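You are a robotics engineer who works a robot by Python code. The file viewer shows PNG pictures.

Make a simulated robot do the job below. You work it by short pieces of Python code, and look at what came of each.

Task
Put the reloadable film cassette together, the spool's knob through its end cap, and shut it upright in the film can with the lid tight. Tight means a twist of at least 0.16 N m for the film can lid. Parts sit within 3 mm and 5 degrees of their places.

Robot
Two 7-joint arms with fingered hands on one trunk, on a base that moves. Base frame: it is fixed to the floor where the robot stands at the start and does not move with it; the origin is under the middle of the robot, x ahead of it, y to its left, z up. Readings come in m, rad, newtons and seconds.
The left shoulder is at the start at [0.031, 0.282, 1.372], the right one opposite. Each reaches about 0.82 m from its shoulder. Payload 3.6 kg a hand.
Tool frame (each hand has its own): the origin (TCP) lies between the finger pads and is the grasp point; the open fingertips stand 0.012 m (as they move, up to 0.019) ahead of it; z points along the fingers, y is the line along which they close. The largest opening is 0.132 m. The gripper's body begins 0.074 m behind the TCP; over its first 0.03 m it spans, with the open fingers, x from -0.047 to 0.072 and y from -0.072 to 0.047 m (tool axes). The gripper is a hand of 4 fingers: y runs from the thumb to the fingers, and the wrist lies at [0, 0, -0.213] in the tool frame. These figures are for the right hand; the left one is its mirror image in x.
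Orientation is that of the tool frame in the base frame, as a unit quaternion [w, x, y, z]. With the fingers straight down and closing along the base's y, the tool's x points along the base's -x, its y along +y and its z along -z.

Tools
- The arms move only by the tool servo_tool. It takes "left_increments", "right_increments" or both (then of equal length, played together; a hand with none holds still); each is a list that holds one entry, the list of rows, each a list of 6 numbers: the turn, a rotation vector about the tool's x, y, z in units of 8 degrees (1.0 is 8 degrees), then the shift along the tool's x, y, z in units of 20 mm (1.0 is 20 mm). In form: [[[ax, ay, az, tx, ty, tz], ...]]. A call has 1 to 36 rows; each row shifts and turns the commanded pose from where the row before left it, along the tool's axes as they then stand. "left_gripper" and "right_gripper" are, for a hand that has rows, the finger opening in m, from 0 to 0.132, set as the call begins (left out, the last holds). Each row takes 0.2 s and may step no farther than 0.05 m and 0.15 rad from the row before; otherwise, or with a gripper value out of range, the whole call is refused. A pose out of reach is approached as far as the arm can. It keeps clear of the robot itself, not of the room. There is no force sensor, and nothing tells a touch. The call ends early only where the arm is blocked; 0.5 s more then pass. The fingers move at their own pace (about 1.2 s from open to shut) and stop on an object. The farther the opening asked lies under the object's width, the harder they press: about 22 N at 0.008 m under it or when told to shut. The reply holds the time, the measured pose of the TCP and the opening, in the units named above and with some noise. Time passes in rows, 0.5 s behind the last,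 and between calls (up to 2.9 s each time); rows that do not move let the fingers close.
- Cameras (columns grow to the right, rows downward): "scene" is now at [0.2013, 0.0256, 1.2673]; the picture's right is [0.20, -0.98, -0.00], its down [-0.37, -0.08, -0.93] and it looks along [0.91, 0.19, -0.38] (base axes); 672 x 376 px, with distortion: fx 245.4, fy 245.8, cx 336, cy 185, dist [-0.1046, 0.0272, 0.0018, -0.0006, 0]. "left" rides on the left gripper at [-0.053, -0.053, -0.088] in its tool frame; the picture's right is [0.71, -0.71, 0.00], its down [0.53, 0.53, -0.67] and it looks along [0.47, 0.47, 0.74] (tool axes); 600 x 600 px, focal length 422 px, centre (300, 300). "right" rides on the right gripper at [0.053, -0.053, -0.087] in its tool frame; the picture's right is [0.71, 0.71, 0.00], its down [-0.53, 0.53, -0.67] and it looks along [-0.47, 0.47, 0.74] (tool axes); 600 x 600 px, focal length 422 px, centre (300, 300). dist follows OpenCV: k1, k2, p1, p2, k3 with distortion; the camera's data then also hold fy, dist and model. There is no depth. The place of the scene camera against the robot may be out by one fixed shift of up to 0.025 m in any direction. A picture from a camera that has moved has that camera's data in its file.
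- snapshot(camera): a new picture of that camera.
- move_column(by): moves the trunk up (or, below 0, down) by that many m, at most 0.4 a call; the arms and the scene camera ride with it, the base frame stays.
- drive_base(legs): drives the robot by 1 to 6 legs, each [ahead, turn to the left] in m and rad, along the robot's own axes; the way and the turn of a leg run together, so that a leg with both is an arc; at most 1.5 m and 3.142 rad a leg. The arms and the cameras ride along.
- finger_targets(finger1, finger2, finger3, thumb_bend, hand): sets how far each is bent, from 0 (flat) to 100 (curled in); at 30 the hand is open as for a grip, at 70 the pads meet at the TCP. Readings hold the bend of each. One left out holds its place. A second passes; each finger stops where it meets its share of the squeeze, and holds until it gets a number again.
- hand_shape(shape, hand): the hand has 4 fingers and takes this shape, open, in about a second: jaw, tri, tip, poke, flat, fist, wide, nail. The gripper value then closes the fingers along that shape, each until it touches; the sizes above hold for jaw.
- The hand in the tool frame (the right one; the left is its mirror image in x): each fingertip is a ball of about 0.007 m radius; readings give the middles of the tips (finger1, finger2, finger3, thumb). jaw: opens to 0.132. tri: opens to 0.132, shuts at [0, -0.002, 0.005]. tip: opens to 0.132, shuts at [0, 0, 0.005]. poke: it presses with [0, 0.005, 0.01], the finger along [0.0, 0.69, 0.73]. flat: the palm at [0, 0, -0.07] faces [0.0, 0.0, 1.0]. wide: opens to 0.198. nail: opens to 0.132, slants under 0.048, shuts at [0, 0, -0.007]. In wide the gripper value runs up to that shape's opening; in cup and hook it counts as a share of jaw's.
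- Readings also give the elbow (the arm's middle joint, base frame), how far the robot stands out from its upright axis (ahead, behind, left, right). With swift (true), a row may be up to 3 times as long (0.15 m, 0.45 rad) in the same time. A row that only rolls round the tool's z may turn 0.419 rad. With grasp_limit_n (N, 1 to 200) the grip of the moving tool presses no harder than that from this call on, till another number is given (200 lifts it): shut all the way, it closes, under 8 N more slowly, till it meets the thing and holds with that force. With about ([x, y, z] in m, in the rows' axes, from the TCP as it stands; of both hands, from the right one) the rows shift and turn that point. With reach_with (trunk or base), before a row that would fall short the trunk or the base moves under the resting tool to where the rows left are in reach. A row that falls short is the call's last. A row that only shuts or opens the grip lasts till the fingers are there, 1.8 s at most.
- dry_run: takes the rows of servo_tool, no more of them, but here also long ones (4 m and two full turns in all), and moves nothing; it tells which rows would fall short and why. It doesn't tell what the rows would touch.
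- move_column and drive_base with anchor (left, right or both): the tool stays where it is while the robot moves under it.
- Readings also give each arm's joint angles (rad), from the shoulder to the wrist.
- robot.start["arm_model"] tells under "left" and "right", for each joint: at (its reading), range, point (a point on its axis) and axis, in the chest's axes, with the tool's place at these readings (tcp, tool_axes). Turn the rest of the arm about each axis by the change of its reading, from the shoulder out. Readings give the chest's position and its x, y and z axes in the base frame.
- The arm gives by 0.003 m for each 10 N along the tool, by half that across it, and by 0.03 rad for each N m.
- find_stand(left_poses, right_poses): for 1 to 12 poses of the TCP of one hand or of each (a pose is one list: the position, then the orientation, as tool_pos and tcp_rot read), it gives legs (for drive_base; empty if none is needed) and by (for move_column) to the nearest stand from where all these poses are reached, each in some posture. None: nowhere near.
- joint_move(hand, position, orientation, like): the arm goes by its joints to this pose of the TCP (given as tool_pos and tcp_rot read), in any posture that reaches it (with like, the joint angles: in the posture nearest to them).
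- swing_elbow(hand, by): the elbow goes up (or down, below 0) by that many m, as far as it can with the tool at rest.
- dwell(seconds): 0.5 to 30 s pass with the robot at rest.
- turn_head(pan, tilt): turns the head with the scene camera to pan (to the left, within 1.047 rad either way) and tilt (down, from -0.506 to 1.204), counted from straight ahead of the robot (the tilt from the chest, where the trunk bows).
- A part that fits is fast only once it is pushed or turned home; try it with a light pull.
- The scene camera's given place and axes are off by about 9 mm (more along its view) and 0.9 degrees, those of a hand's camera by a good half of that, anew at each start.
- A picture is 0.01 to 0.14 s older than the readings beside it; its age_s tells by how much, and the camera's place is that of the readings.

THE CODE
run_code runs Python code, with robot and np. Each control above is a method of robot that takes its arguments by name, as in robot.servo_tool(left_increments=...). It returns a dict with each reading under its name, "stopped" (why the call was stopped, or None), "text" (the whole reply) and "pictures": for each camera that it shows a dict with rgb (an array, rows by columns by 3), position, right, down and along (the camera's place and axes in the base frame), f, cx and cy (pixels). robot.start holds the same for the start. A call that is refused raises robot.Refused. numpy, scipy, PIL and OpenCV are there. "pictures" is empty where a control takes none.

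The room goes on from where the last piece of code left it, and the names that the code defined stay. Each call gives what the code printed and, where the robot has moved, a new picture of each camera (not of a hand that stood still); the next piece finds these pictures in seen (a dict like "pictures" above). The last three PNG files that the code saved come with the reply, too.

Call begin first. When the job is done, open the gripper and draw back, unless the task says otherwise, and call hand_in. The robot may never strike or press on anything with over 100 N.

Request:
begin()

```text
The code runs in /workdir/runs/start0.
t: 0.0
left_tool_pos: [0.2956, 0.1966, 0.9889]
left_tcp_rot: [-0.001, 0.0, 1.0, 0.001]
left_grip_width: 0.132
left_shape: jaw
left_bend: [30.0, 30.0, 30.0, 30.0]
left_fingertips: [[-0.0732, -0.001, 0.0053], [-0.0004, 0.0726, 0.0048], [0.0728, -0.0004, 0.0052], [-0.0002, -0.0728, 0.005]]
left_joint angles: [0.559, 0.782, -0.997, 2.204, -2.25, 1.707, -0.265]
left_elbow: [0.1971, 0.47, 1.1831]
right_tool_pos: [0.3998, -0.1247, 1.258]
right_tcp_rot: [-0.001, 0.001, 1.0, 0.0]
right_grip_width: 0.1319
right_shape: jaw
right_bend: [30.0, 30.0, 30.0, 30.0]
right_fingertips: [[0.0719, -0.0005, 0.0052], [0.0002, 0.072, 0.0045], [-0.0722, 0.0007, 0.0054], [-0.0001, -0.0738, 0.0051]]
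right_joint angles: [1.635, 0.852, -1.241, 1.894, 1.803, -1.6, -0.182]
right_elbow: [0.3209, -0.4017, 1.4577]
trunk travel left (down, up): [-0.645, 0.031]
robot x, y, heading: [-0.0019, 0.0, 0.001]
stands out: [0.48, 0.255, 0.539, 0.459]
chest position: [0.0017, -0.0008, 1.3669]
chest axes: [[1.0, 0.0, -0.001], [0.0, 1.0, 0.0], [0.001, 0.0, 1.0]]
head pan, tilt: [0.201, 0.386]
at 0 s; pictures: scene, right, left
```

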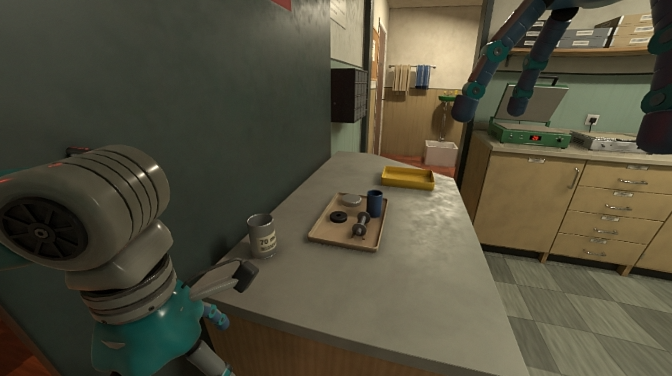

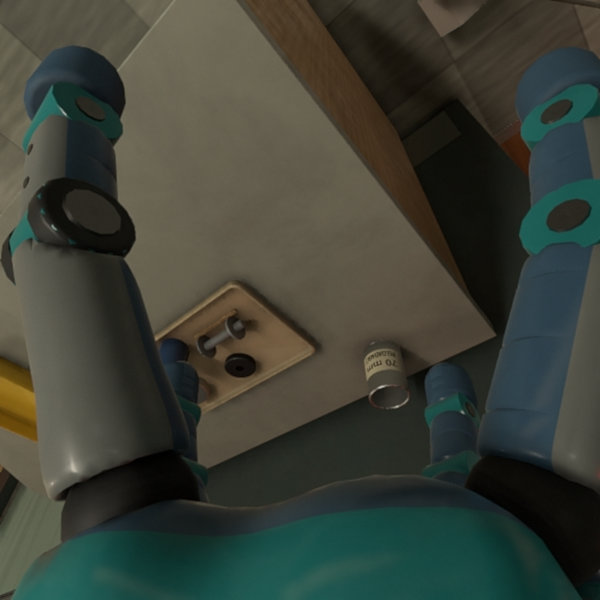

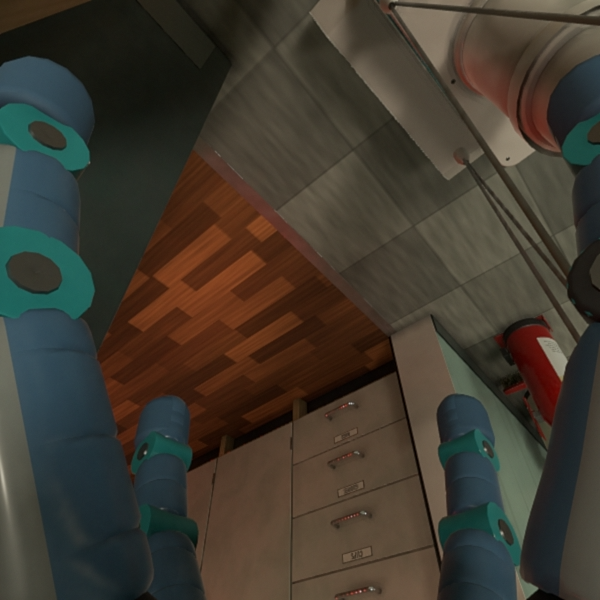

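```python
import numpy as np, cv2, json, time
from PIL import Image
S=robot.start
print(S.keys())
for k,v in S.items():
    if k not in('pictures','text'): print(k,v)
for c,p in S['pictures'].items():
    print(c,{k:v for k,v in p.items() if k!='rgb'})
im=S['pictures']['scene']['rgb']
Image.fromarray(im[140:290,220:460]).resize((1440,900),Image.LANCZOS).save('a.png')
im=S['pictures']['right']['rgb']
Image.fromarray(im[260:440,140:440]).resize((1500,900),Image.LANCZOS).save('b.png')
```

```text
dict_keys(['stopped', 'text', 't', 'left_tool_pos', 'left_tcp_rot', 'left_grip_width', 'left_shape', 'left_bend', 'left_fingertips', 'left_joint angles', 'left_elbow', 'right_tool_pos', 'right_tcp_rot', 'right_grip_width', 'right_shape', 'right_bend', 'right_fingertips', 'right_joint angles', 'right_elbow', 'trunk travel left (down, up)', 'robot x, y, heading', 'stands out', 'chest position', 'chest axes', 'head pan, tilt', 'pictures', 'arm_model'])
stopped None
t 0.0
left_tool_pos [0.2956, 0.1966, 0.9889]
left_tcp_rot [-0.001, 0.0, 1.0, 0.001]
left_grip_width 0.132
left_shape jaw
left_bend [30.0, 30.0, 30.0, 30.0]
left_fingertips [[-0.0732, -0.001, 0.0053], [-0.0004, 0.0726, 0.0048], [0.0728, -0.0004, 0.0052], [-0.0002, -0.0728, 0.005]]
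left_joint angles [0.559, 0.782, -0.997, 2.204, -2.25, 1.707, -0.265]
left_elbow [0.1971, 0.47, 1.1831]
right_tool_pos [0.3998, -0.1247, 1.258]
right_tcp_rot [-0.001, 0.001, 1.0, 0.0]
right_grip_width 0.1319
right_shape jaw
right_bend [30.0, 30.0, 30.0, 30.0]
right_fingertips [[0.0719, -0.0005, 0.0052], [0.0002, 0.072, 0.0045], [-0.0722, 0.0007, 0.0054], [-0.0001, -0.0738, 0.0051]]
right_joint angles [1.635, 0.852, -1.241, 1.894, 1.803, -1.6, -0.182]
right_elbow [0.3209, -0.4017, 1.4577]
trunk travel left (down, up) [-0.645, 0.031]
robot x, y, heading [-0.0019, 0.0, 0.001]
stands out [0.48, 0.255, 0.539, 0.459]
chest position [0.0017, -0.0008, 1.3669]
chest axes [[1.0, 0.0, -0.001], [0.0, 1.0, 0.0], [0.001, 0.0, 1.0]]
head pan, tilt [0.201, 0.386]
arm_model {'left': {'at': [0.55851, 0.78156, -0.99588, 2.204, -2.24938, 1.70623, -0.26477], 'range': [[-1.15192, 2.96706], [-0.40143, 2.56563], [-2.56563, 2.56563], [0.03491, 2.51327], [-2.86234, 2.86234], [-2.00713, 2.00713], [-3.00197, 3.00197]], 'point': [[0.0189, 0.2146, 0.0015], [0.0296, 0.2817, 0.0044], [0.0736, 0.3439, -0.0499], [0.1957, 0.4687, -0.1843], [0.2422, 0.3841, -0.19], [0.2931, 0.1969, -0.1636], [0.2931, 0.1969, -0.2186]], 'axis': [[0.0002, -0.9553, -0.2955], [0.8476, -0.1566, 0.507], [-0.4702, -0.6646, 0.5808], [-0.5776, -0.2658, -0.7718], [-0.2597, 0.9562, -0.135], [0.965, 0.2622, 0.0007], [-0.0007, -0.0003, 1.0]], 'slides': [False, False, False, False, False, False, False], 'tcp': [0.2932, 0.1969, -0.3765], 'tool_axes': [[-1.0, -0.0005, -0.0007], [-0.0005, 1.0, 0.0003], [0.0007, 0.0003, -1.0]]}, 'right': {'at': [1.63572, 0.85242, -1.24058, 1.89333, 1.80258, -1.60099, -0.18169], 'range': [[-1.15192, 2.96706], [-0.40143, 2.56563], [-2.56563, 2.56563], [0.03491, 2.51327], [-2.86234, 2.86234], [-2.00713, 2.00713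], [-3.00197, 3.00197]], 'point': [[0.0189, -0.2146, 0.0015], [0.039, -0.2763, 0.022], [0.1184, -0.3217, 0.0415], [0.3178, -0.4021, 0.09], [0.3623, -0.3169, 0.0996], [0.3976, -0.1243, 0.1057], [0.3977, -0.1243, 0.0507]], 'axis': [[-0.0002, -0.9553, 0.2955], [0.0656, -0.2949, -0.9533], [0.8493, -0.485, 0.2085], [-0.232, 0.0119, 0.9726], [0.1806, 0.9831, 0.031], [0.9835, -0.1807, 0.0007], [0.0009, 0.0007, -1.0]], 'slides': [False, False, False, False, False, False, False], 'tcp': [0.3978, -0.1242, -0.1072], 'tool_axes': [[-1.0, 0.0001, -0.0009], [0.0001, 1.0, 0.0007], [0.0009, 0.0007, -1.0]]}}
scene {'position': array([0.2013, 0.0256, 1.2673]), 'right': array([ 2.002e-01, -9.798e-01, -1.000e-04]), 'down': array([-0.369 , -0.0753, -0.9264]), 'along': array([ 0.9076,  0.1855, -0.3766]), 'f': 245.4, 'cx': 336.0, 'cy': 185.0, 'fy': 245.8, 'dist': array([-0.1046,  0.0272,  0.0018, -0.0006,  0.    ]), 'model': 'radial', 'age_s': 0.047}
right {'position': array([ 0.3477, -0.1776,  1.3463]), 'right': array([-0.7065,  0.7077,  0.0029]), 'down': array([0.5283, 0.5247, 0.6675]), 'along': array([ 0.4709,  0.4732, -0.7446]), 'f': 422.4, 'cx': 300.0, 'cy': 300.0, 'age_s': 0.05}
left {'position': array([0.3481, 0.1431, 1.078 ]), 'right': array([-0.7071, -0.7071,  0.0008]), 'down': array([-0.526 ,  0.5267,  0.6678]), 'along': array([-0.4727,  0.4718, -0.7443]), 'f': 422.4, 'cx': 300.0, 'cy': 300.0, 'age_s': 0.039}
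at 0 s; pictures: a.png, b.png
```

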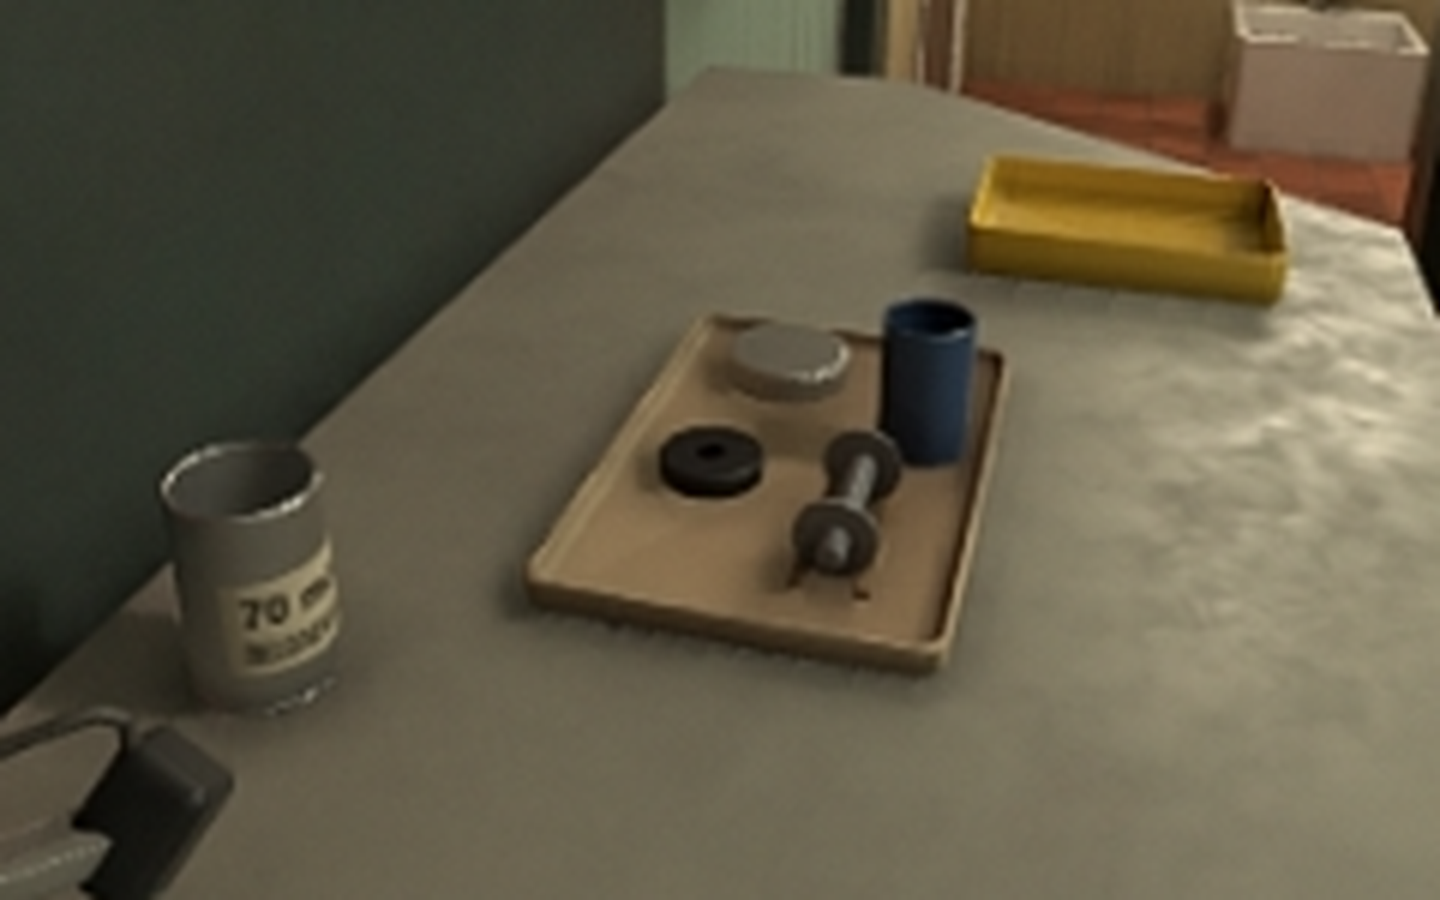

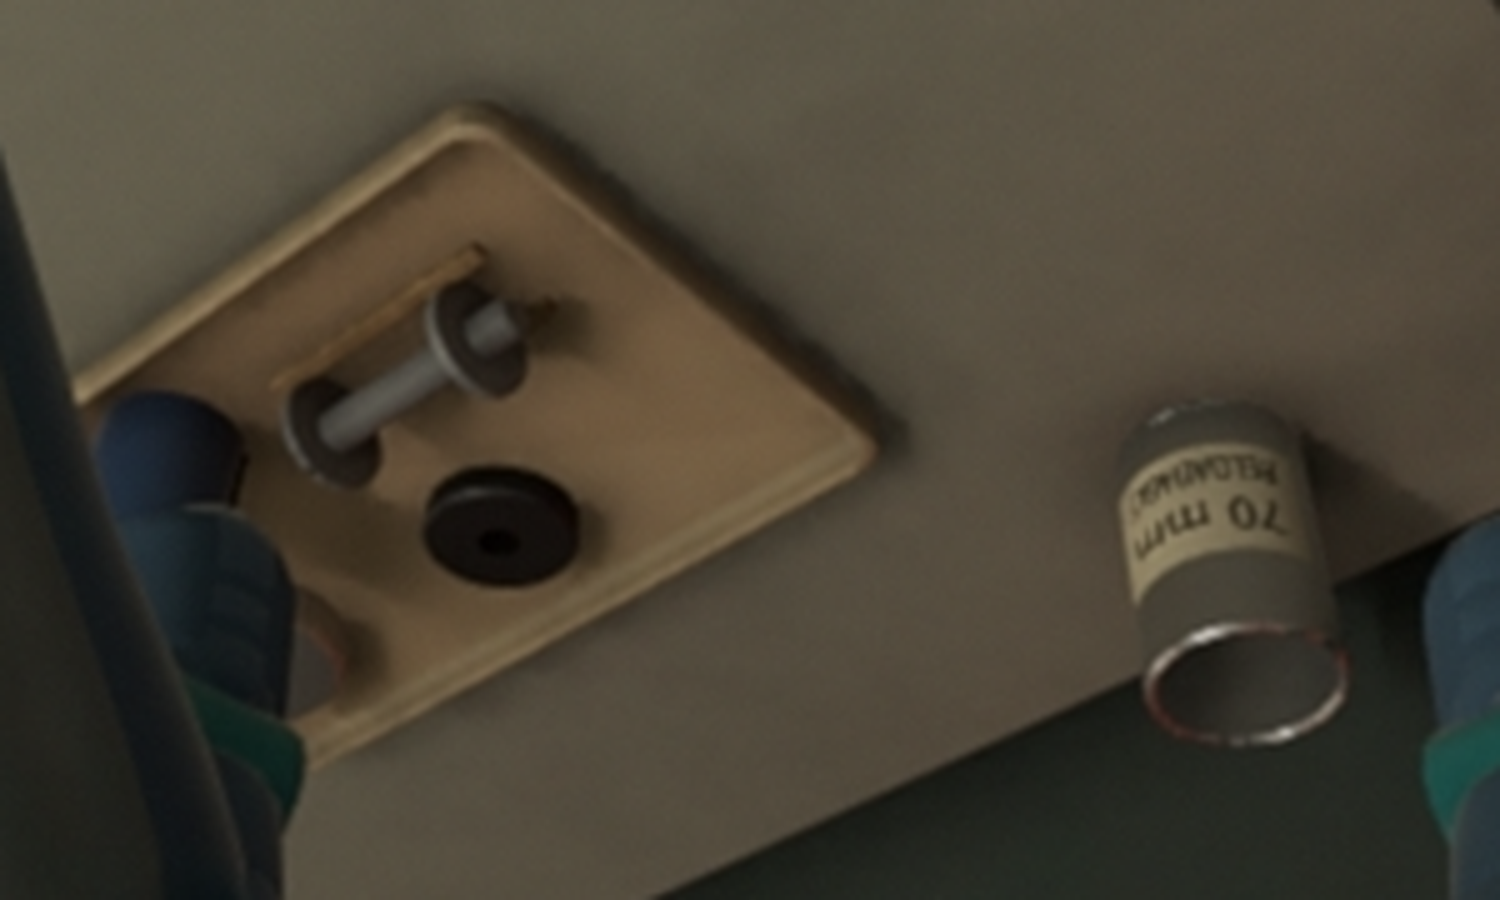

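```python
from scipy.spatial.transform import Rotation as Rot
from scipy.optimize import least_squares
np.set_printoptions(precision=4,suppress=True,linewidth=160)
def Rq(q): return Rot.from_quat([q[1],q[2],q[3],q[0]]).as_matrix()
def qR(R):
    q=Rot.from_matrix(R).as_quat(); return [q[3],q[0],q[1],q[2]]
def camR(p): return np.array([p['right'],p['down'],p['along']]).T
def Kd(p):
    K=np.array([[p['f'],0,p['cx']],[0,p.get('fy',p['f']),p['cy']],[0,0,1.]])
    return K,np.array(p.get('dist',np.zeros(5)),float)
def ray(p,uv):
    K,d=Kd(p)
    n=cv2.undistortPointsIter(np.array([[uv]],float),K,d,None,None,(cv2.TERM_CRITERIA_COUNT|cv2.TERM_CRITERIA_EPS,100,1e-9))[0,0]
    v=camR(p)@np.array([n[0],n[1],1.]); return np.array(p['position'],float),v/np.linalg.norm(v)
def proj(p,X):
    X=np.atleast_2d(np.array(X,float)); K,d=Kd(p)
    c=(X-p['position'])@camR(p)
    return cv2.projectPoints(c,np.zeros(3),np.zeros(3),K,d)[0][:,0]
def tri(obs):
    A=np.zeros((3,3));b=np.zeros(3);rs=[]
    for p,uv in obs:
        o,v=ray(p,uv);M=np.eye(3)-np.outer(v,v);A+=M;b+=M@o;rs.append((o,M))
    X=np.linalg.solve(A,b)
    return X,np.array([np.linalg.norm(M@(X-o)) for o,M in rs])
def onz(p,uv,z):
    o,v=ray(p,uv); return o+v*(z-o[2])/v[2]
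s=S['pictures']['scene'];r=S['pictures']['right']
def a(u,v): return (220+u/6-.5,140+v/6-.5)
def b(u,v): return (140+u/5-.5,260+v/5-.5)
for n,ua,ub in [('can top',(243,480),(1247,685)),('cap',(712,452),(498,541)),('tray nl',(530,572),(875,450)),('tray nr',(945,648),(470,110)),('knob',(835,548),(505,320))]:
    print(n,*tri([(s,a(*ua)),(r,b(*ub))]))
```

```text
can top [0.6173 0.2754 0.994 ] [0.0071 0.0071]
cap [0.7941 0.1353 0.9231] [0.0097 0.0097]
tray nl [0.6773 0.1873 0.9256] [0.0098 0.0098]
tray nr [0.6644 0.0188 0.9211] [0.0111 0.0111]
knob [0.7066 0.0671 0.9339] [0.01 0.01]
at 0 s; pictures: none, as the robot has not moved
```

```python
for uv in [(198,297),(330,152),(365,153),(453,177),(528,372),(447,375)]:
    print(uv,onz(s,uv,0.905))
for uv in [(497,335),(240,0),(175,0),(205,458),(0,220)]:
    print(uv,onz(r,uv,0.905))
l=S['pictures']['left']
for uv in [(232,62),(195,148),(150,0),(215,65)]:
    print('floor',uv,onz(l,uv,0))
ims=[]
PIC={}
for i,(pan,tilt) in enumerate([(1.0,0.6),(-0.7,0.7),(0.1,0.9)]):
    o=robot.turn_head(pan=pan,tilt=tilt)
    p=o['pictures']['scene'];PIC['h%d'%i]=p
    Image.fromarray(p['rgb']).resize((1344,752),Image.LANCZOS).save('h%d.png'%i)
    print({k:v for k,v in p.items() if k!='rgb'})
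```

```text
(198, 297) [0.4723 0.3477 0.905 ]
(330, 152) [1.5711 0.3415 0.905 ]
(365, 153) [1.5904 0.1378 0.905 ]
(453, 177) [ 1.2692 -0.2795  0.905 ]
(528, 372) [ 0.4444 -0.202   0.905 ]
(447, 375) [ 0.4222 -0.0866  0.905 ]
(497, 335) [0.4665 0.3656 0.905 ]
(240, 0) [ 0.4187 -0.1776  0.905 ]
(175, 0) [ 0.458 -0.217  0.905]
(205, 458) [1.0845 0.2768 0.905 ]
(0, 220) [ 0.7888 -0.2427  0.905 ]
floor (232, 62) [0.288 0.421 0.   ]
floor (195, 148) [0.2303 0.6445 0.    ]
floor (150, 0) [0.4825 0.4516 0.    ]
floor (215, 65) [0.3116 0.4532 0.    ]
Traceback (most recent call last):
  File "code3", line 13, in <module>
    p=o['pictures']['scene'];PIC['h%d'%i]=p
      ~~~~~~~~~~~~~^^^^^^^^^
KeyError: 'scene'
at 2 s; pictures: scene
```

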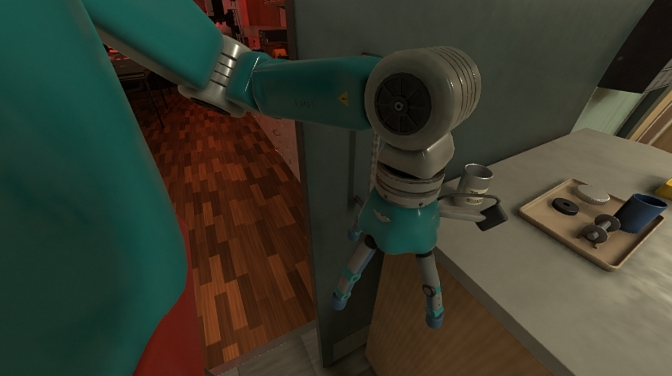

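```python
print(o['text'])
PIC['h0']=seen['scene']
print({k:v for k,v in PIC['h0'].items() if k!='rgb'})
def snap(c):
    o=robot.snapshot(camera=c); return o['pictures'][c]
for i,(pan,tilt) in enumerate([(-0.8,0.7),(0.1,0.9)]):
    o=robot.turn_head(pan=pan,tilt=tilt)
    p=snap('scene');PIC['h%d'%(i+1)]=p
    Image.fromarray(p['rgb']).resize((1344,752),Image.LANCZOS).save('h%d.png'%(i+1))
    print({k:v for k,v in p.items() if k!='rgb'})
Image.fromarray(PIC['h0']['rgb']).resize((1344,752),Image.LANCZOS).save('h0.png')
```

```text
t: 1.5
left_tool_pos: [0.2941, 0.1974, 0.9877]
left_tcp_rot: [-0.001, 0.0, 1.0, 0.001]
left_grip_width: 0.132
left_shape: jaw
left_bend: [30.0, 30.0, 30.0, 30.0]
left_fingertips: [[-0.0732, -0.001, 0.0053], [-0.0004, 0.0726, 0.0048], [0.0728, -0.0004, 0.0052], [-0.0002, -0.0728, 0.005]]
left_joint angles: [0.559, 0.78, -0.997, 2.203, -2.25, 1.705, -0.265]
left_elbow: [0.1969, 0.4686, 1.1828]
right_tool_pos: [0.4004, -0.1255, 1.2569]
right_tcp_rot: [-0.001, 0.001, 1.0, 0.0]
right_grip_width: 0.1319
right_shape: jaw
right_bend: [30.0, 30.0, 30.0, 30.0]
right_fingertips: [[0.0719, -0.0005, 0.0052], [0.0002, 0.072, 0.0045], [-0.0722, 0.0007, 0.0054], [-0.0001, -0.0738, 0.0051]]
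right_joint angles: [1.634, 0.852, -1.241, 1.894, 1.801, -1.6, -0.182]
right_elbow: [0.3209, -0.4017, 1.4577]
trunk travel left (down, up): [-0.645, 0.031]
robot x, y, heading: [-0.0019, 0.0, 0.001]
stands out: [0.48, 0.255, 0.539, 0.459]
chest position: [0.0017, -0.0008, 1.3669]
chest axes: [[1.0, 0.0, -0.001], [0.0, 1.0, 0.0], [0.001, 0.0, 1.0]]
head pan, tilt: [0.998, 0.6]
{'position': array([0.1408, 0.1006, 1.2408]), 'right': array([ 0.8408, -0.5413, -0.0007]), 'down': array([-0.3062, -0.4746, -0.8253]), 'along': array([ 0.4464,  0.6941, -0.5648]), 'f': 245.4, 'cx': 336.0, 'cy': 185.0, 'fy': 245.8, 'dist': array([-0.1046,  0.0272,  0.0018, -0.0006,  0.    ]), 'model': 'radial', 'age_s': 0.045}
{'position': array([ 0.1555, -0.0813,  1.2289]), 'right': array([-0.7152, -0.699 ,  0.0006]), 'down': array([-0.4516,  0.4615, -0.7636]), 'along': array([ 0.5335, -0.5463, -0.6457]), 'f': 245.4, 'cx': 336.0, 'cy': 185.0, 'fy': 245.8, 'dist': array([-0.1046,  0.0272,  0.0018, -0.0006,  0.    ]), 'model': 'radial', 'age_s': 0.046}
{'position': array([0.1746, 0.0099, 1.2077]), 'right': array([ 0.0996, -0.995 , -0.0001]), 'down': array([-0.7795, -0.078 , -0.6216]), 'along': array([ 0.6185,  0.062 , -0.7834]), 'f': 245.4, 'cx': 336.0, 'cy': 185.0, 'fy': 245.8, 'dist': array([-0.1046,  0.0272,  0.0018, -0.0006,  0.    ]), 'model': 'radial', 'age_s': 0.046}
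at 5 s; pictures: scene, h1.png, h2.png, h0.png
```

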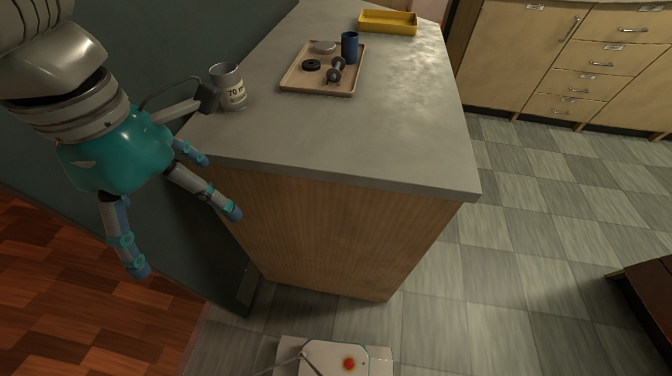

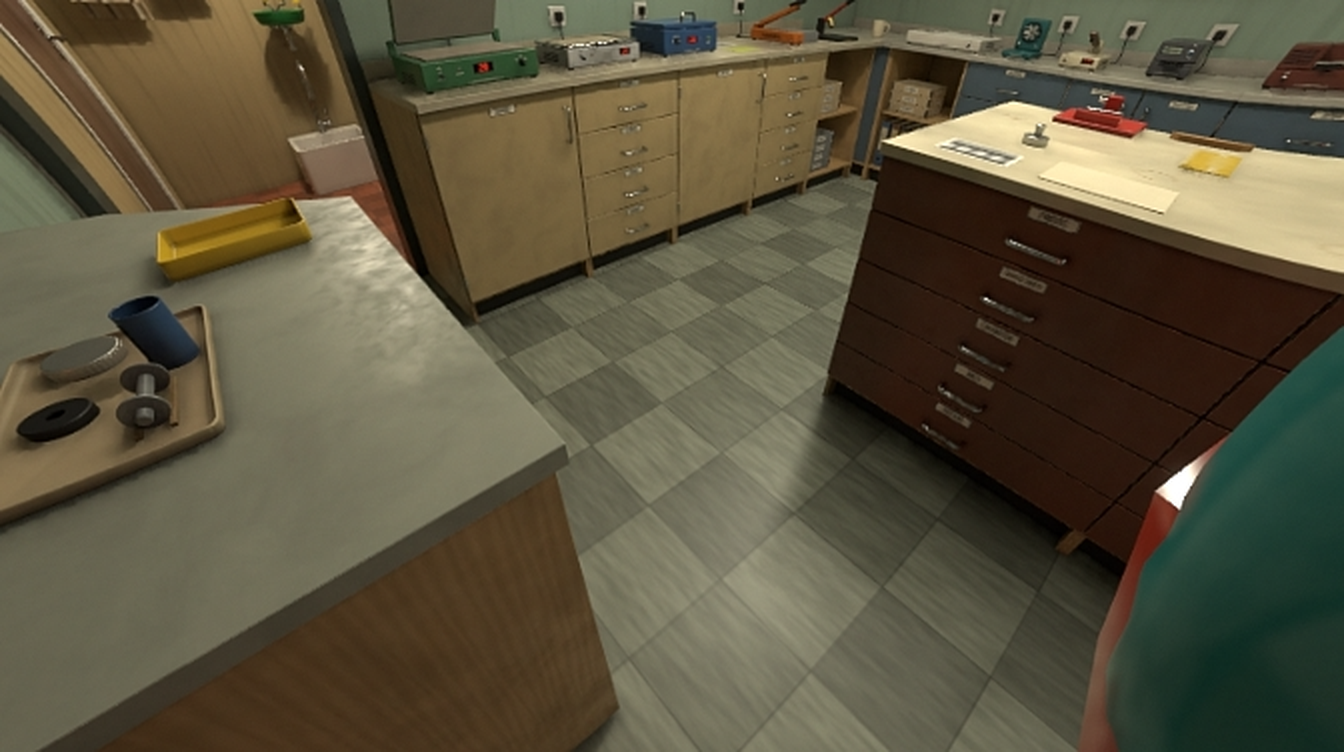

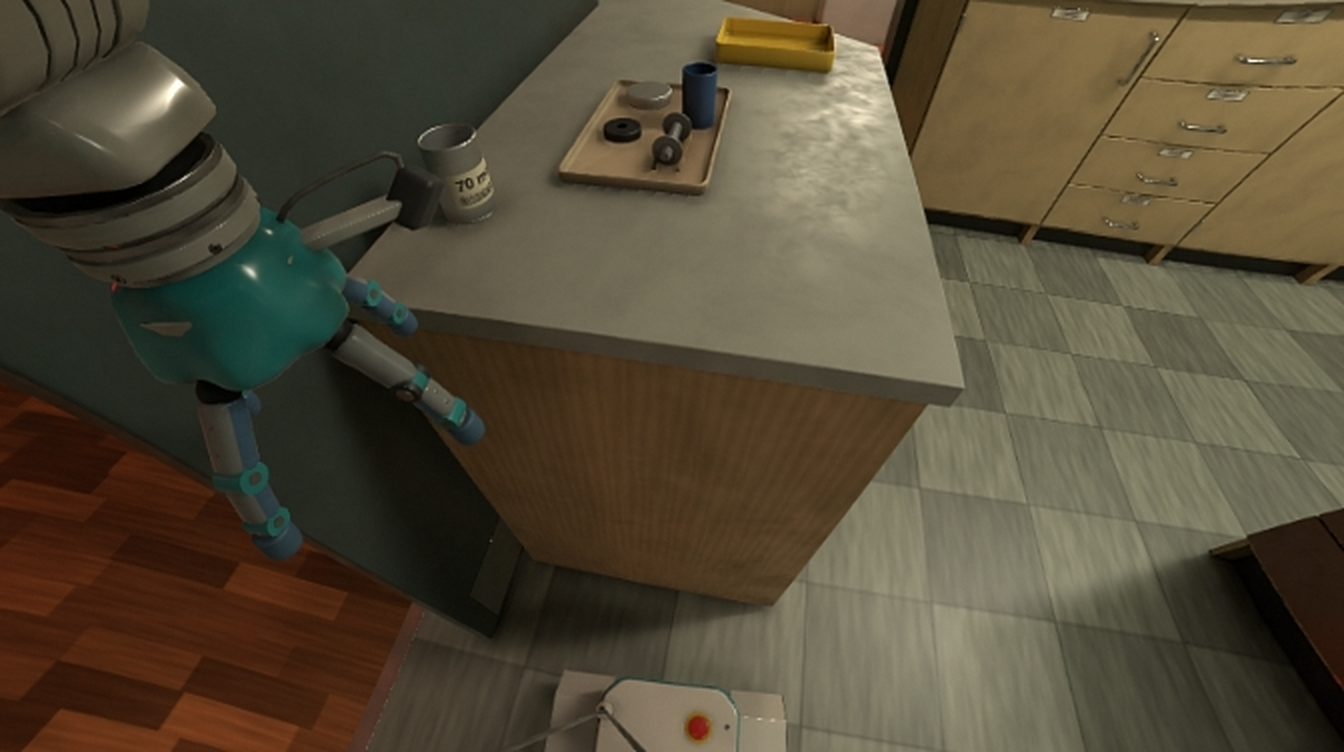

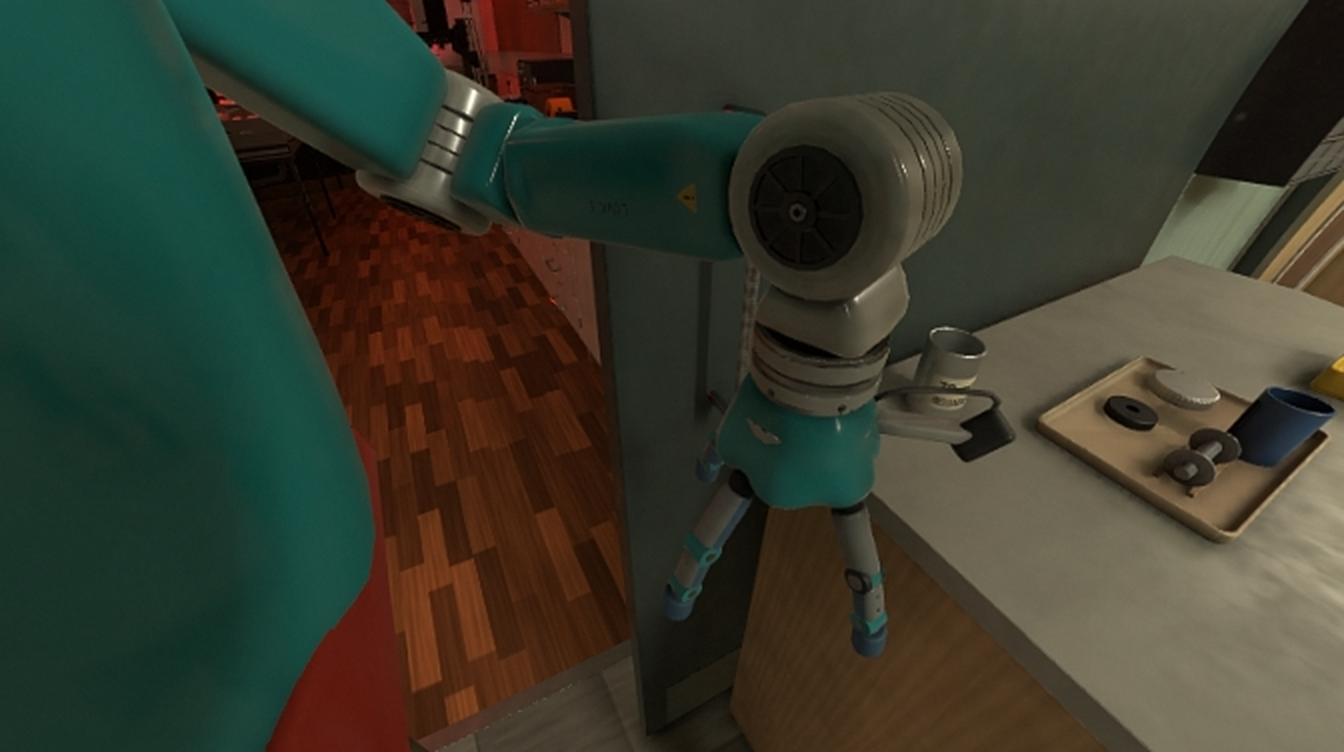

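```python
dn=[0,0,1,0]
def P(x,y,z,q=dn): return [x,y,z]+list(q)
for name,kw in [('R lid',dict(right_poses=[P(.88,.13,.92),P(.88,.13,1.05)])),
  ('R all',dict(right_poses=[P(.88,.13,.92),P(.85,.04,1.1),P(.79,.135,.92),P(.617,.275,1.0),P(.617,.275,1.12)])),
  ('L all',dict(left_poses=[P(.88,.13,.92),P(.85,.04,1.1),P(.79,.135,.92),P(.617,.275,1.0),P(.617,.275,1.12)])),
  ('L lid',dict(left_poses=[P(.88,.13,.92),P(.88,.13,1.05)])),
  ('R can',dict(right_poses=[P(.617,.275,1.0)])),
  ]:
    o=robot.find_stand(**kw); print(name,o['text'])
for i in range(4):
    o=robot.snapshot(camera='right'); p=o['pictures']['right']; print(p['position'],p['along'],o.get('right_tool_pos'),o.get('t'))
print(o['text'])
h=PIC['h2']
for uv in [(962,386),(345,283),(880,48),(773,605),(530,560),(490,637),(600,690),(735,695),(562,672),(785,697),(1212,553)]:
    uv=(uv[0]/2,uv[1]/2);print(uv,onz(h,uv,.905),onz(h,uv,0),onz(h,uv,.25))
h=PIC['h1']
for uv in [(566,445),(350,197),(617,708),(826,393),(1062,552),(472,320),(885,140)]:
    uv=(uv[0]/2,uv[1]/2);print(uv,onz(h,uv,.905),onz(h,uv,0))
```

```text
R lid legs: [[0.0, 0.464], [0.1677, 0.0], [0.0, 1.107]]
by: -0.1
R all legs: [[0.0, 0.464], [0.1677, 0.0], [0.0, 1.107]]
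by: -0.1
L all legs: [[0.0, 0.464], [0.1677, 0.0], [0.0, -2.035]]
by: -0.1
L lid legs: [[0.0, 0.464], [0.1677, 0.0], [0.0, -2.035]]
by: -0.1
R can legs: [[0.0, 1.25], [0.2372, 0.0], [0.0, -0.726]]
by: -0.1
[ 0.3475 -0.1774  1.3455] [ 0.4716  0.4721 -0.7448] None None
[ 0.3475 -0.1774  1.3455] [ 0.4716  0.4721 -0.7448] None None
[ 0.3475 -0.1774  1.3455] [ 0.4716  0.4721 -0.7448] None None
[ 0.3475 -0.1774  1.3455] [ 0.4716  0.4721 -0.7448] None None
taken
(481.0, 193.0) [ 0.4208 -0.1975  0.905 ] [ 1.1567 -0.8175  0.    ] [ 0.9534 -0.6462  0.25  ]
(172.5, 141.5) [0.4896 0.3601 0.905 ] [1.4315 1.4071 0.    ] [1.1713 1.1178 0.25  ]
(440.0, 24.0) [ 1.2257 -0.2801  0.905 ] [ 4.3681 -1.1472  0.    ] [ 3.5    -0.9077  0.25  ]
(386.5, 302.5) [ 0.2462 -0.042   0.905 ] [ 0.4602 -0.1973  0.    ] [ 0.4011 -0.1544  0.25  ]
(265.0, 280.0) [0.2574 0.1057 0.905 ] [0.5049 0.3919 0.    ] [0.4365 0.3129 0.25  ]
(245.0, 318.5) [0.2118 0.1172 0.905 ] [0.323 0.438 0.   ] [0.2923 0.3494 0.25  ]
(300.0, 345.0) [0.1933 0.0504 0.905 ] [0.2493 0.1714 0.    ] [0.2339 0.1379 0.25  ]
(367.5, 347.5) [ 0.1981 -0.0214  0.905 ] [ 0.2686 -0.1152  0.    ] [ 0.2491 -0.0893  0.25  ]
(281.0, 336.0) [0.1995 0.0725 0.905 ] [0.274  0.2597 0.    ] [0.2534 0.208  0.25  ]
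(392.5, 348.5) [ 0.1994 -0.0481  0.905 ] [ 0.2734 -0.2214  0.    ] [ 0.253  -0.1735  0.25  ]
(606.0, 276.5) [ 0.2973 -0.3358  0.905 ] [ 0.6641 -1.3694  0.    ] [ 0.5628 -1.0838  0.25  ]
(283.0, 222.5) [ 0.4186 -0.2187  0.905 ] [ 1.1535 -0.6025  0.    ]
(175.0, 98.5) [ 1.2312 -0.2911  0.905 ] [ 4.2368 -0.8772  0.    ]
(308.5, 354.0) [ 0.2348 -0.1173  0.905 ] [ 0.4563 -0.2177  0.    ]
(413.0, 196.5) [ 0.2911 -0.436   0.905 ] [ 0.6701 -1.4271  0.    ]
(531.0, 276.0) [ 0.0674 -0.4097  0.905 ] [-0.1789 -1.3275  0.    ]
(236.0, 160.0) [ 0.6569 -0.2552  0.905 ] [ 2.058  -0.7412  0.    ]
(442.5, 70.0) [ 0.669  -1.3826  0.905 ] [ 2.1039 -5.0186  0.    ]
at 5 s; pictures: scene
```

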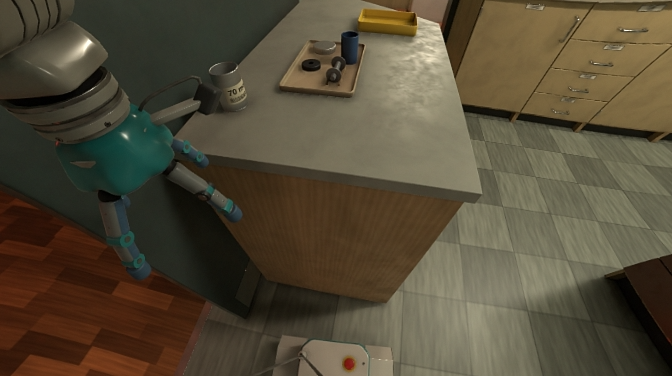

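```python
AM=S['arm_model']
def fk_chest(h,q,full=False):
    m=AM[h];R=np.eye(3);t=np.zeros(3);pts=[];axs=[]
    for i in range(7):
        p=np.array(m['point'][i]);a_=np.array(m['axis'][i]);a_=a_/np.linalg.norm(a_)
        pts.append(R@p+t);axs.append(R@a_)
        Ri=Rot.from_rotvec(a_*(q[i]-m['at'][i])).as_matrix()
        t=t+R@(p-Ri@p);R=R@Ri
    p=R@np.array(m['tcp'])+t;Rt=R@np.array(m['tool_axes']).T
    return (p,Rt,np.array(pts),np.array(axs)) if full else (p,Rt)
ST={'last':o if 'right_tool_pos' in o else None}
LOG=[]
def upd(o):
    if 'right_tool_pos' in o: ST['last']=o
    if o.get('stopped'): print('STOPPED:',o['stopped'])
    return o
def pose(h,o=None):
    o=o or ST['last'];return np.array(o[h+'_tool_pos']),Rq(o[h+'_tcp_rot'])
def chest(o=None):
    o=o or ST['last'];return np.array(o['chest position']),np.array(o['chest axes']).T
def fk(h,q=None,o=None,full=False):
    o=o or ST['last'];q=o[h+'_joint angles'] if q is None else q
    c,Rc=chest(o);r_=fk_chest(h,q,True)
    return (Rc@r_[0]+c,Rc@r_[1],r_[2]@Rc.T+c) if full else (Rc@r_[0]+c,Rc@r_[1])
def avgpose(h,n=5):
    ps=[];rs=[]
    for i in range(n):
        o=upd(robot.dwell(seconds=0.5));p,R=pose(h,o);ps.append(p);rs.append(R)
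    return np.mean(ps,0),Rot.from_matrix(np.array(rs)).mean().as_matrix(),np.std(ps,0)
for i in range(6):
    o=upd(robot.dwell(seconds=0.5));p=snap('right')
    print(o['t'],o['right_tool_pos'],o['right_tcp_rot'],p['position'],p['along'],fk('right')[0],o['robot x, y, heading'],o['chest position'])
```

```text
5.8 [0.4004, -0.1253, 1.2571] [-0.001, 0.001, 1.0, 0.0] [ 0.3474 -0.1774  1.3454] [ 0.4715  0.4722 -0.7448] [ 0.4    -0.1249  1.259 ] [-0.0019, 0.0, 0.001] [0.0017, -0.0008, 1.3669]
6.3 [0.4004, -0.1253, 1.257] [-0.001, 0.001, 1.0, 0.0] [ 0.3475 -0.1774  1.3454] [ 0.4714  0.4722 -0.7449] [ 0.4    -0.1249  1.259 ] [-0.0019, 0.0, 0.001] [0.0017, -0.0008, 1.3669]
6.9 [0.4005, -0.1254, 1.257] [-0.001, 0.001, 1.0, 0.0] [ 0.3475 -0.1774  1.3454] [ 0.4715  0.4721 -0.7449] [ 0.4    -0.1249  1.259 ] [-0.0019, 0.0, 0.001] [0.0017, -0.0008, 1.3669]
7.4 [0.4005, -0.1254, 1.257] [-0.001, 0.001, 1.0, 0.0] [ 0.3475 -0.1775  1.3454] [ 0.4715  0.4721 -0.7449] [ 0.4    -0.1249  1.259 ] [-0.0019, 0.0, 0.001] [0.0017, -0.0008, 1.3669]
7.9 [0.4005, -0.1254, 1.2571] [-0.001, 0.001, 1.0, 0.0] [ 0.3475 -0.1774  1.3454] [ 0.4715  0.4721 -0.7448] [ 0.4    -0.1249  1.259 ] [-0.0019, 0.0, 0.001] [0.0017, -0.0008, 1.3669]
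8.4 [0.4005, -0.1254, 1.257] [-0.001, 0.001, 1.0, 0.0] [ 0.3475 -0.1774  1.3454] [ 0.4715  0.4721 -0.7449] [ 0.4    -0.1249  1.259 ] [-0.0019, 0.0, 0.001] [0.0017, -0.0008, 1.3669]
at 8 s; pictures: scene
```

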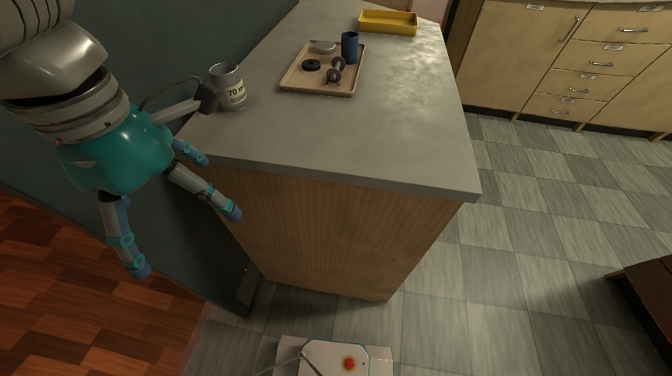

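```python
U=np.deg2rad(8)
def Rz(d): return Rot.from_euler('z',d,degrees=True).as_matrix()
def Ry(d): return Rot.from_euler('y',d,degrees=True).as_matrix()
def Rx(d): return Rot.from_euler('x',d,degrees=True).as_matrix()
RD=np.diag([-1.,1,-1])
def path(p0,R0,p1,R1,step=0.025,rot=0.1,n=None):
    rv=Rot.from_matrix(R0.T@R1).as_rotvec()
    if n is None: n=max(1,int(np.ceil(max(np.linalg.norm(p1-p0)/step,np.linalg.norm(rv)/rot)-1e-6)))
    rows=[];R=R0
    for i in range(n):
        rows.append(list(rv/n/U)+list(R.T@(p1-p0)/n/0.02));R=R@Rot.from_rotvec(rv/n).as_matrix()
    return [[float(x) for x in r_] for r_ in rows]
def run(h,rows,grip=None,**kw):
    o=None
    for i in range(0,len(rows),36):
        k={h+'_increments':[rows[i:i+36]]};k.update(kw)
        if grip is not None: k[h+'_gripper']=grip
        o=upd(robot.servo_tool(**k))
        if o.get('stopped'): break
    return o
def err(h,p,R):
    p0,R0=pose(h);return (np.array(p)-p0)*1000,np.rad2deg(Rot.from_matrix(R@R0.T).as_rotvec())
def go(h,p=None,R=None,step=0.025,rot=0.1,grip=None,v=True,**kw):
    p0,R0=pose(h);p=p0 if p is None else np.array(p,float);R=R0 if R is None else R
    o=run(h,path(p0,R0,p,R,step,rot),grip,**kw)
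    if v:
        e=err(h,p,R);print(h,'at',pose(h)[0],'err mm',e[0].round(1),'deg',e[1].round(2),'w',o[h+'_grip_width'])
    return o
def rel(h,d,step=0.01,grip=None,**kw):
    p0,R0=pose(h);return go(h,p0+np.array(d,float),R0,step=step,grip=grip,**kw)
def dry(h,ways,step=0.04,rot=0.14):
    p0,R0=pose(h);rows=[]
    for p,R in ways:
        rows+=path(p0,R0,np.array(p,float),R,step,rot);p0,R0=np.array(p,float),R
    o=robot.dry_run(**{h+'_increments':[rows]});print(o['text']);return o
def status():
    o=ST['last']
    for h in('left','right'):
        print(h,o[h+'_tool_pos'],o[h+'_tcp_rot'],'w',o[h+'_grip_width'],o[h+'_shape'],o[h+'_bend'],'q',o[h+'_joint angles'],'elbow',o[h+'_elbow'])
    print('base',o['robot x, y, heading'],'chest',o['chest position'],'out',o['stands out'],'t',o['t'])
dry('right',[((.5,-.08,1.2),RD)])
o=go('right',(.5,-.08,1.2),RD)
print(o['text']);print(o['pictures'].keys())
```

```text
every row is in reach
right fingertips at the last pose, as now bent (base frame): [[0.426, -0.079, 1.197], [0.498, -0.006, 1.198], [0.57, -0.078, 1.198], [0.499, -0.151, 1.197]]
right at [ 0.4991 -0.0789  1.2015] err mm [ 0.9 -1.1 -1.5] deg [ 0.   -0.23  0.11] w 0.1319
t: 9.8
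left_tool_pos: [0.2945, 0.1978, 0.9878]
left_tcp_rot: [-0.001, 0.0, 1.0, 0.001]
left_grip_width: 0.132
left_shape: jaw
left_bend: [30.0, 30.0, 30.0, 30.0]
left_fingertips: [[-0.0732, -0.001, 0.0053], [-0.0004, 0.0726, 0.0048], [0.0728, -0.0004, 0.0052], [-0.0002, -0.0728, 0.005]]
left_joint angles: [0.559, 0.782, -0.997, 2.203, -2.25, 1.705, -0.265]
left_elbow: [0.1971, 0.4677, 1.1822]
right_tool_pos: [0.4991, -0.0789, 1.2015]
right_tcp_rot: [-0.002, 0.001, 1.0, 0.0]
right_grip_width: 0.1319
right_shape: jaw
right_bend: [30.0, 30.0, 30.0, 30.0]
right_fingertips: [[0.0719, -0.0005, 0.0052], [0.0002, 0.072, 0.0045], [-0.0722, 0.0007, 0.0054], [-0.0001, -0.0738, 0.0051]]
right_joint angles: [1.585, 0.572, -1.314, 1.386, 1.669, -1.56, -0.445]
right_elbow: [0.3479, -0.3254, 1.4171]
right joints allow a turn about the tool's z of: [3.491, -2.443]
trunk travel left (down, up): [-0.645, 0.031]
robot x, y, heading: [-0.0019, 0.0, 0.001]
stands out: [0.579, 0.255, 0.539, 0.392]
chest position: [0.0019, -0.0006, 1.3669]
chest axes: [[1.0, 0.0, -0.0012], [0.0, 1.0, -0.0002], [0.0012, 0.0002, 1.0]]
head pan, tilt: [0.099, 0.899]
dict_keys([])
at 10 s; pictures: scene, right
```

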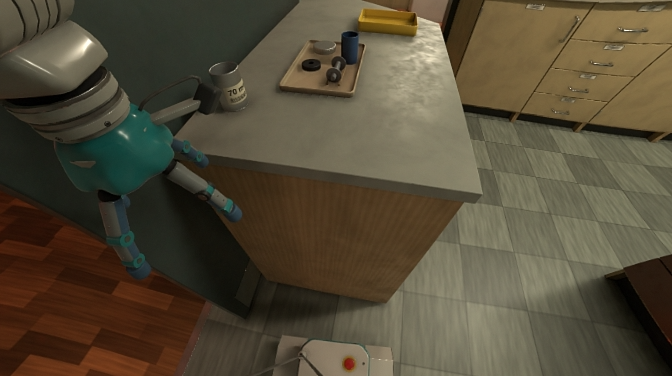

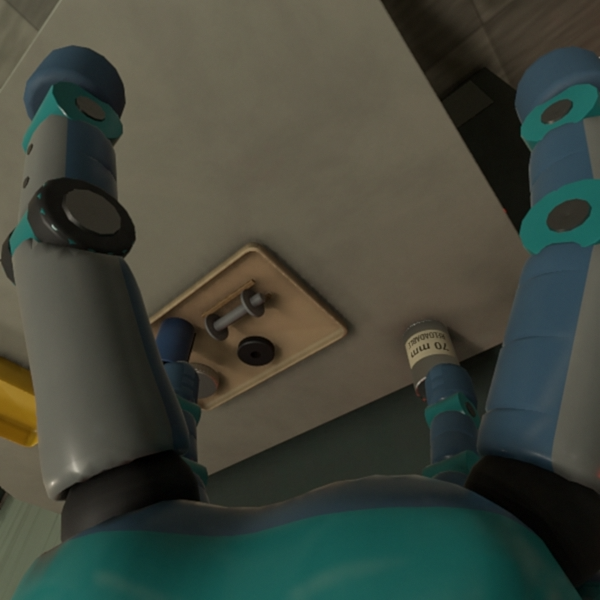

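```python
PIC['r0']=S['pictures']['right'];PIC['r1']=seen['right']
robot.turn_head(pan=-0.2,tilt=0.1)
tiles=[]
def rec(n,o):
    upd(o);print(n,o['right_shape'],o['right_grip_width'],o['right_bend'],np.array(o['right_fingertips']).round(4).tolist())
    tiles.append(np.hstack([cv2.resize(snap('scene')['rgb'][60:300,230:470],(400,400),interpolation=cv2.INTER_CUBIC),cv2.resize(snap('right')['rgb'],(400,400))]))
Z=[[0.]*6]
for w in (0.08,0.045,0.012):
    rec(w,run('right',Z*3,grip=w))
rec('open',run('right',Z*3,grip=0.132))
rec('f0',robot.finger_targets(finger1=0,finger3=0,finger2=60,thumb_bend=60,hand='right'))
rec('tri',robot.hand_shape(shape='tri',hand='right'))
rec('tri .03',run('right',Z*3,grip=0.03))
rec('tip',robot.hand_shape(shape='tip',hand='right'))
rec('tip .03',run('right',Z*3,grip=0.03))
rec('jaw',robot.hand_shape(shape='jaw',hand='right'))
Image.fromarray(np.vstack([np.hstack(tiles[i:i+2]) for i in (0,2,4)])).save('a.png')
Image.fromarray(np.vstack([np.hstack(tiles[i:i+2]) for i in (6,8)])).save('b.png')
```

```text
0.08 jaw 0.0795 [46.0, 46.0, 46.0, 46.0] [[0.0469, -0.0001, 0.0052], [0.0003, 0.0457, 0.0049], [-0.0459, 0.0001, 0.0056], [-0.0003, -0.0465, 0.0042]]
0.045 jaw 0.0455 [57.0, 57.0, 57.0, 56.0] [[0.0294, -0.0006, 0.005], [-0.0002, 0.0287, 0.0047], [-0.0293, 0.0001, 0.005], [0.0, -0.0291, 0.0055]]
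0.012 jaw 0.0119 [67.0, 67.0, 67.0, 67.0] [[0.0123, 0.0001, 0.0054], [-0.0001, 0.013, 0.0057], [-0.012, 0.0002, 0.0046], [0.0, -0.0133, 0.0057]]
open jaw 0.1313 [30.0, 30.0, 30.0, 30.0] [[0.0733, -0.0001, 0.0055], [-0.0009, 0.0718, 0.0055], [-0.0733, -0.0002, 0.0046], [-0.0009, -0.0724, 0.0037]]
f0 fingers 0.0893 [3.0, 54.0, 3.0, 60.0] [[0.0985, -0.0012, -0.011], [0.0003, 0.0308, 0.009], [-0.0982, 0.0002, -0.0109], [-0.0004, -0.03, 0.0089]]
tri tri 0.1311 [29.0, 30.0, 29.0, 32.0] [[0.0737, 0.0001, 0.0045], [-0.0006, 0.0724, 0.006], [-0.0741, 0.0, 0.0044], [-0.0004, -0.0724, 0.0056]]
tri .03 tri 0.0301 [62.0, 61.0, 62.0, 61.0] [[0.0205, 0.0003, 0.0045], [0.0001, 0.022, 0.0056], [-0.0211, -0.0003, 0.005], [-0.0002, -0.0218, 0.0054]]
tip tip 0.129 [11.0, 31.0, 11.0, 32.0] [[0.0911, -0.0005, -0.0053], [0.0003, 0.0714, 0.0056], [-0.0917, -0.0002, -0.0045], [0.0004, -0.0723, 0.0062]]
tip .03 tip 0.0301 [4.0, 61.0, 4.0, 61.0] [[0.0974, -0.0001, -0.0102], [-0.0004, 0.0208, 0.0044], [-0.0973, -0.0005, -0.0098], [-0.0001, -0.0218, 0.0044]]
jaw jaw 0.1266 [29.0, 31.0, 29.0, 32.0] [[0.0744, 0.0007, 0.0052], [-0.0002, 0.0718, 0.0063], [-0.0735, 0.0007, 0.0049], [-0.0001, -0.072, 0.0064]]
at 28 s; pictures: scene, right, a.png, b.png
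```

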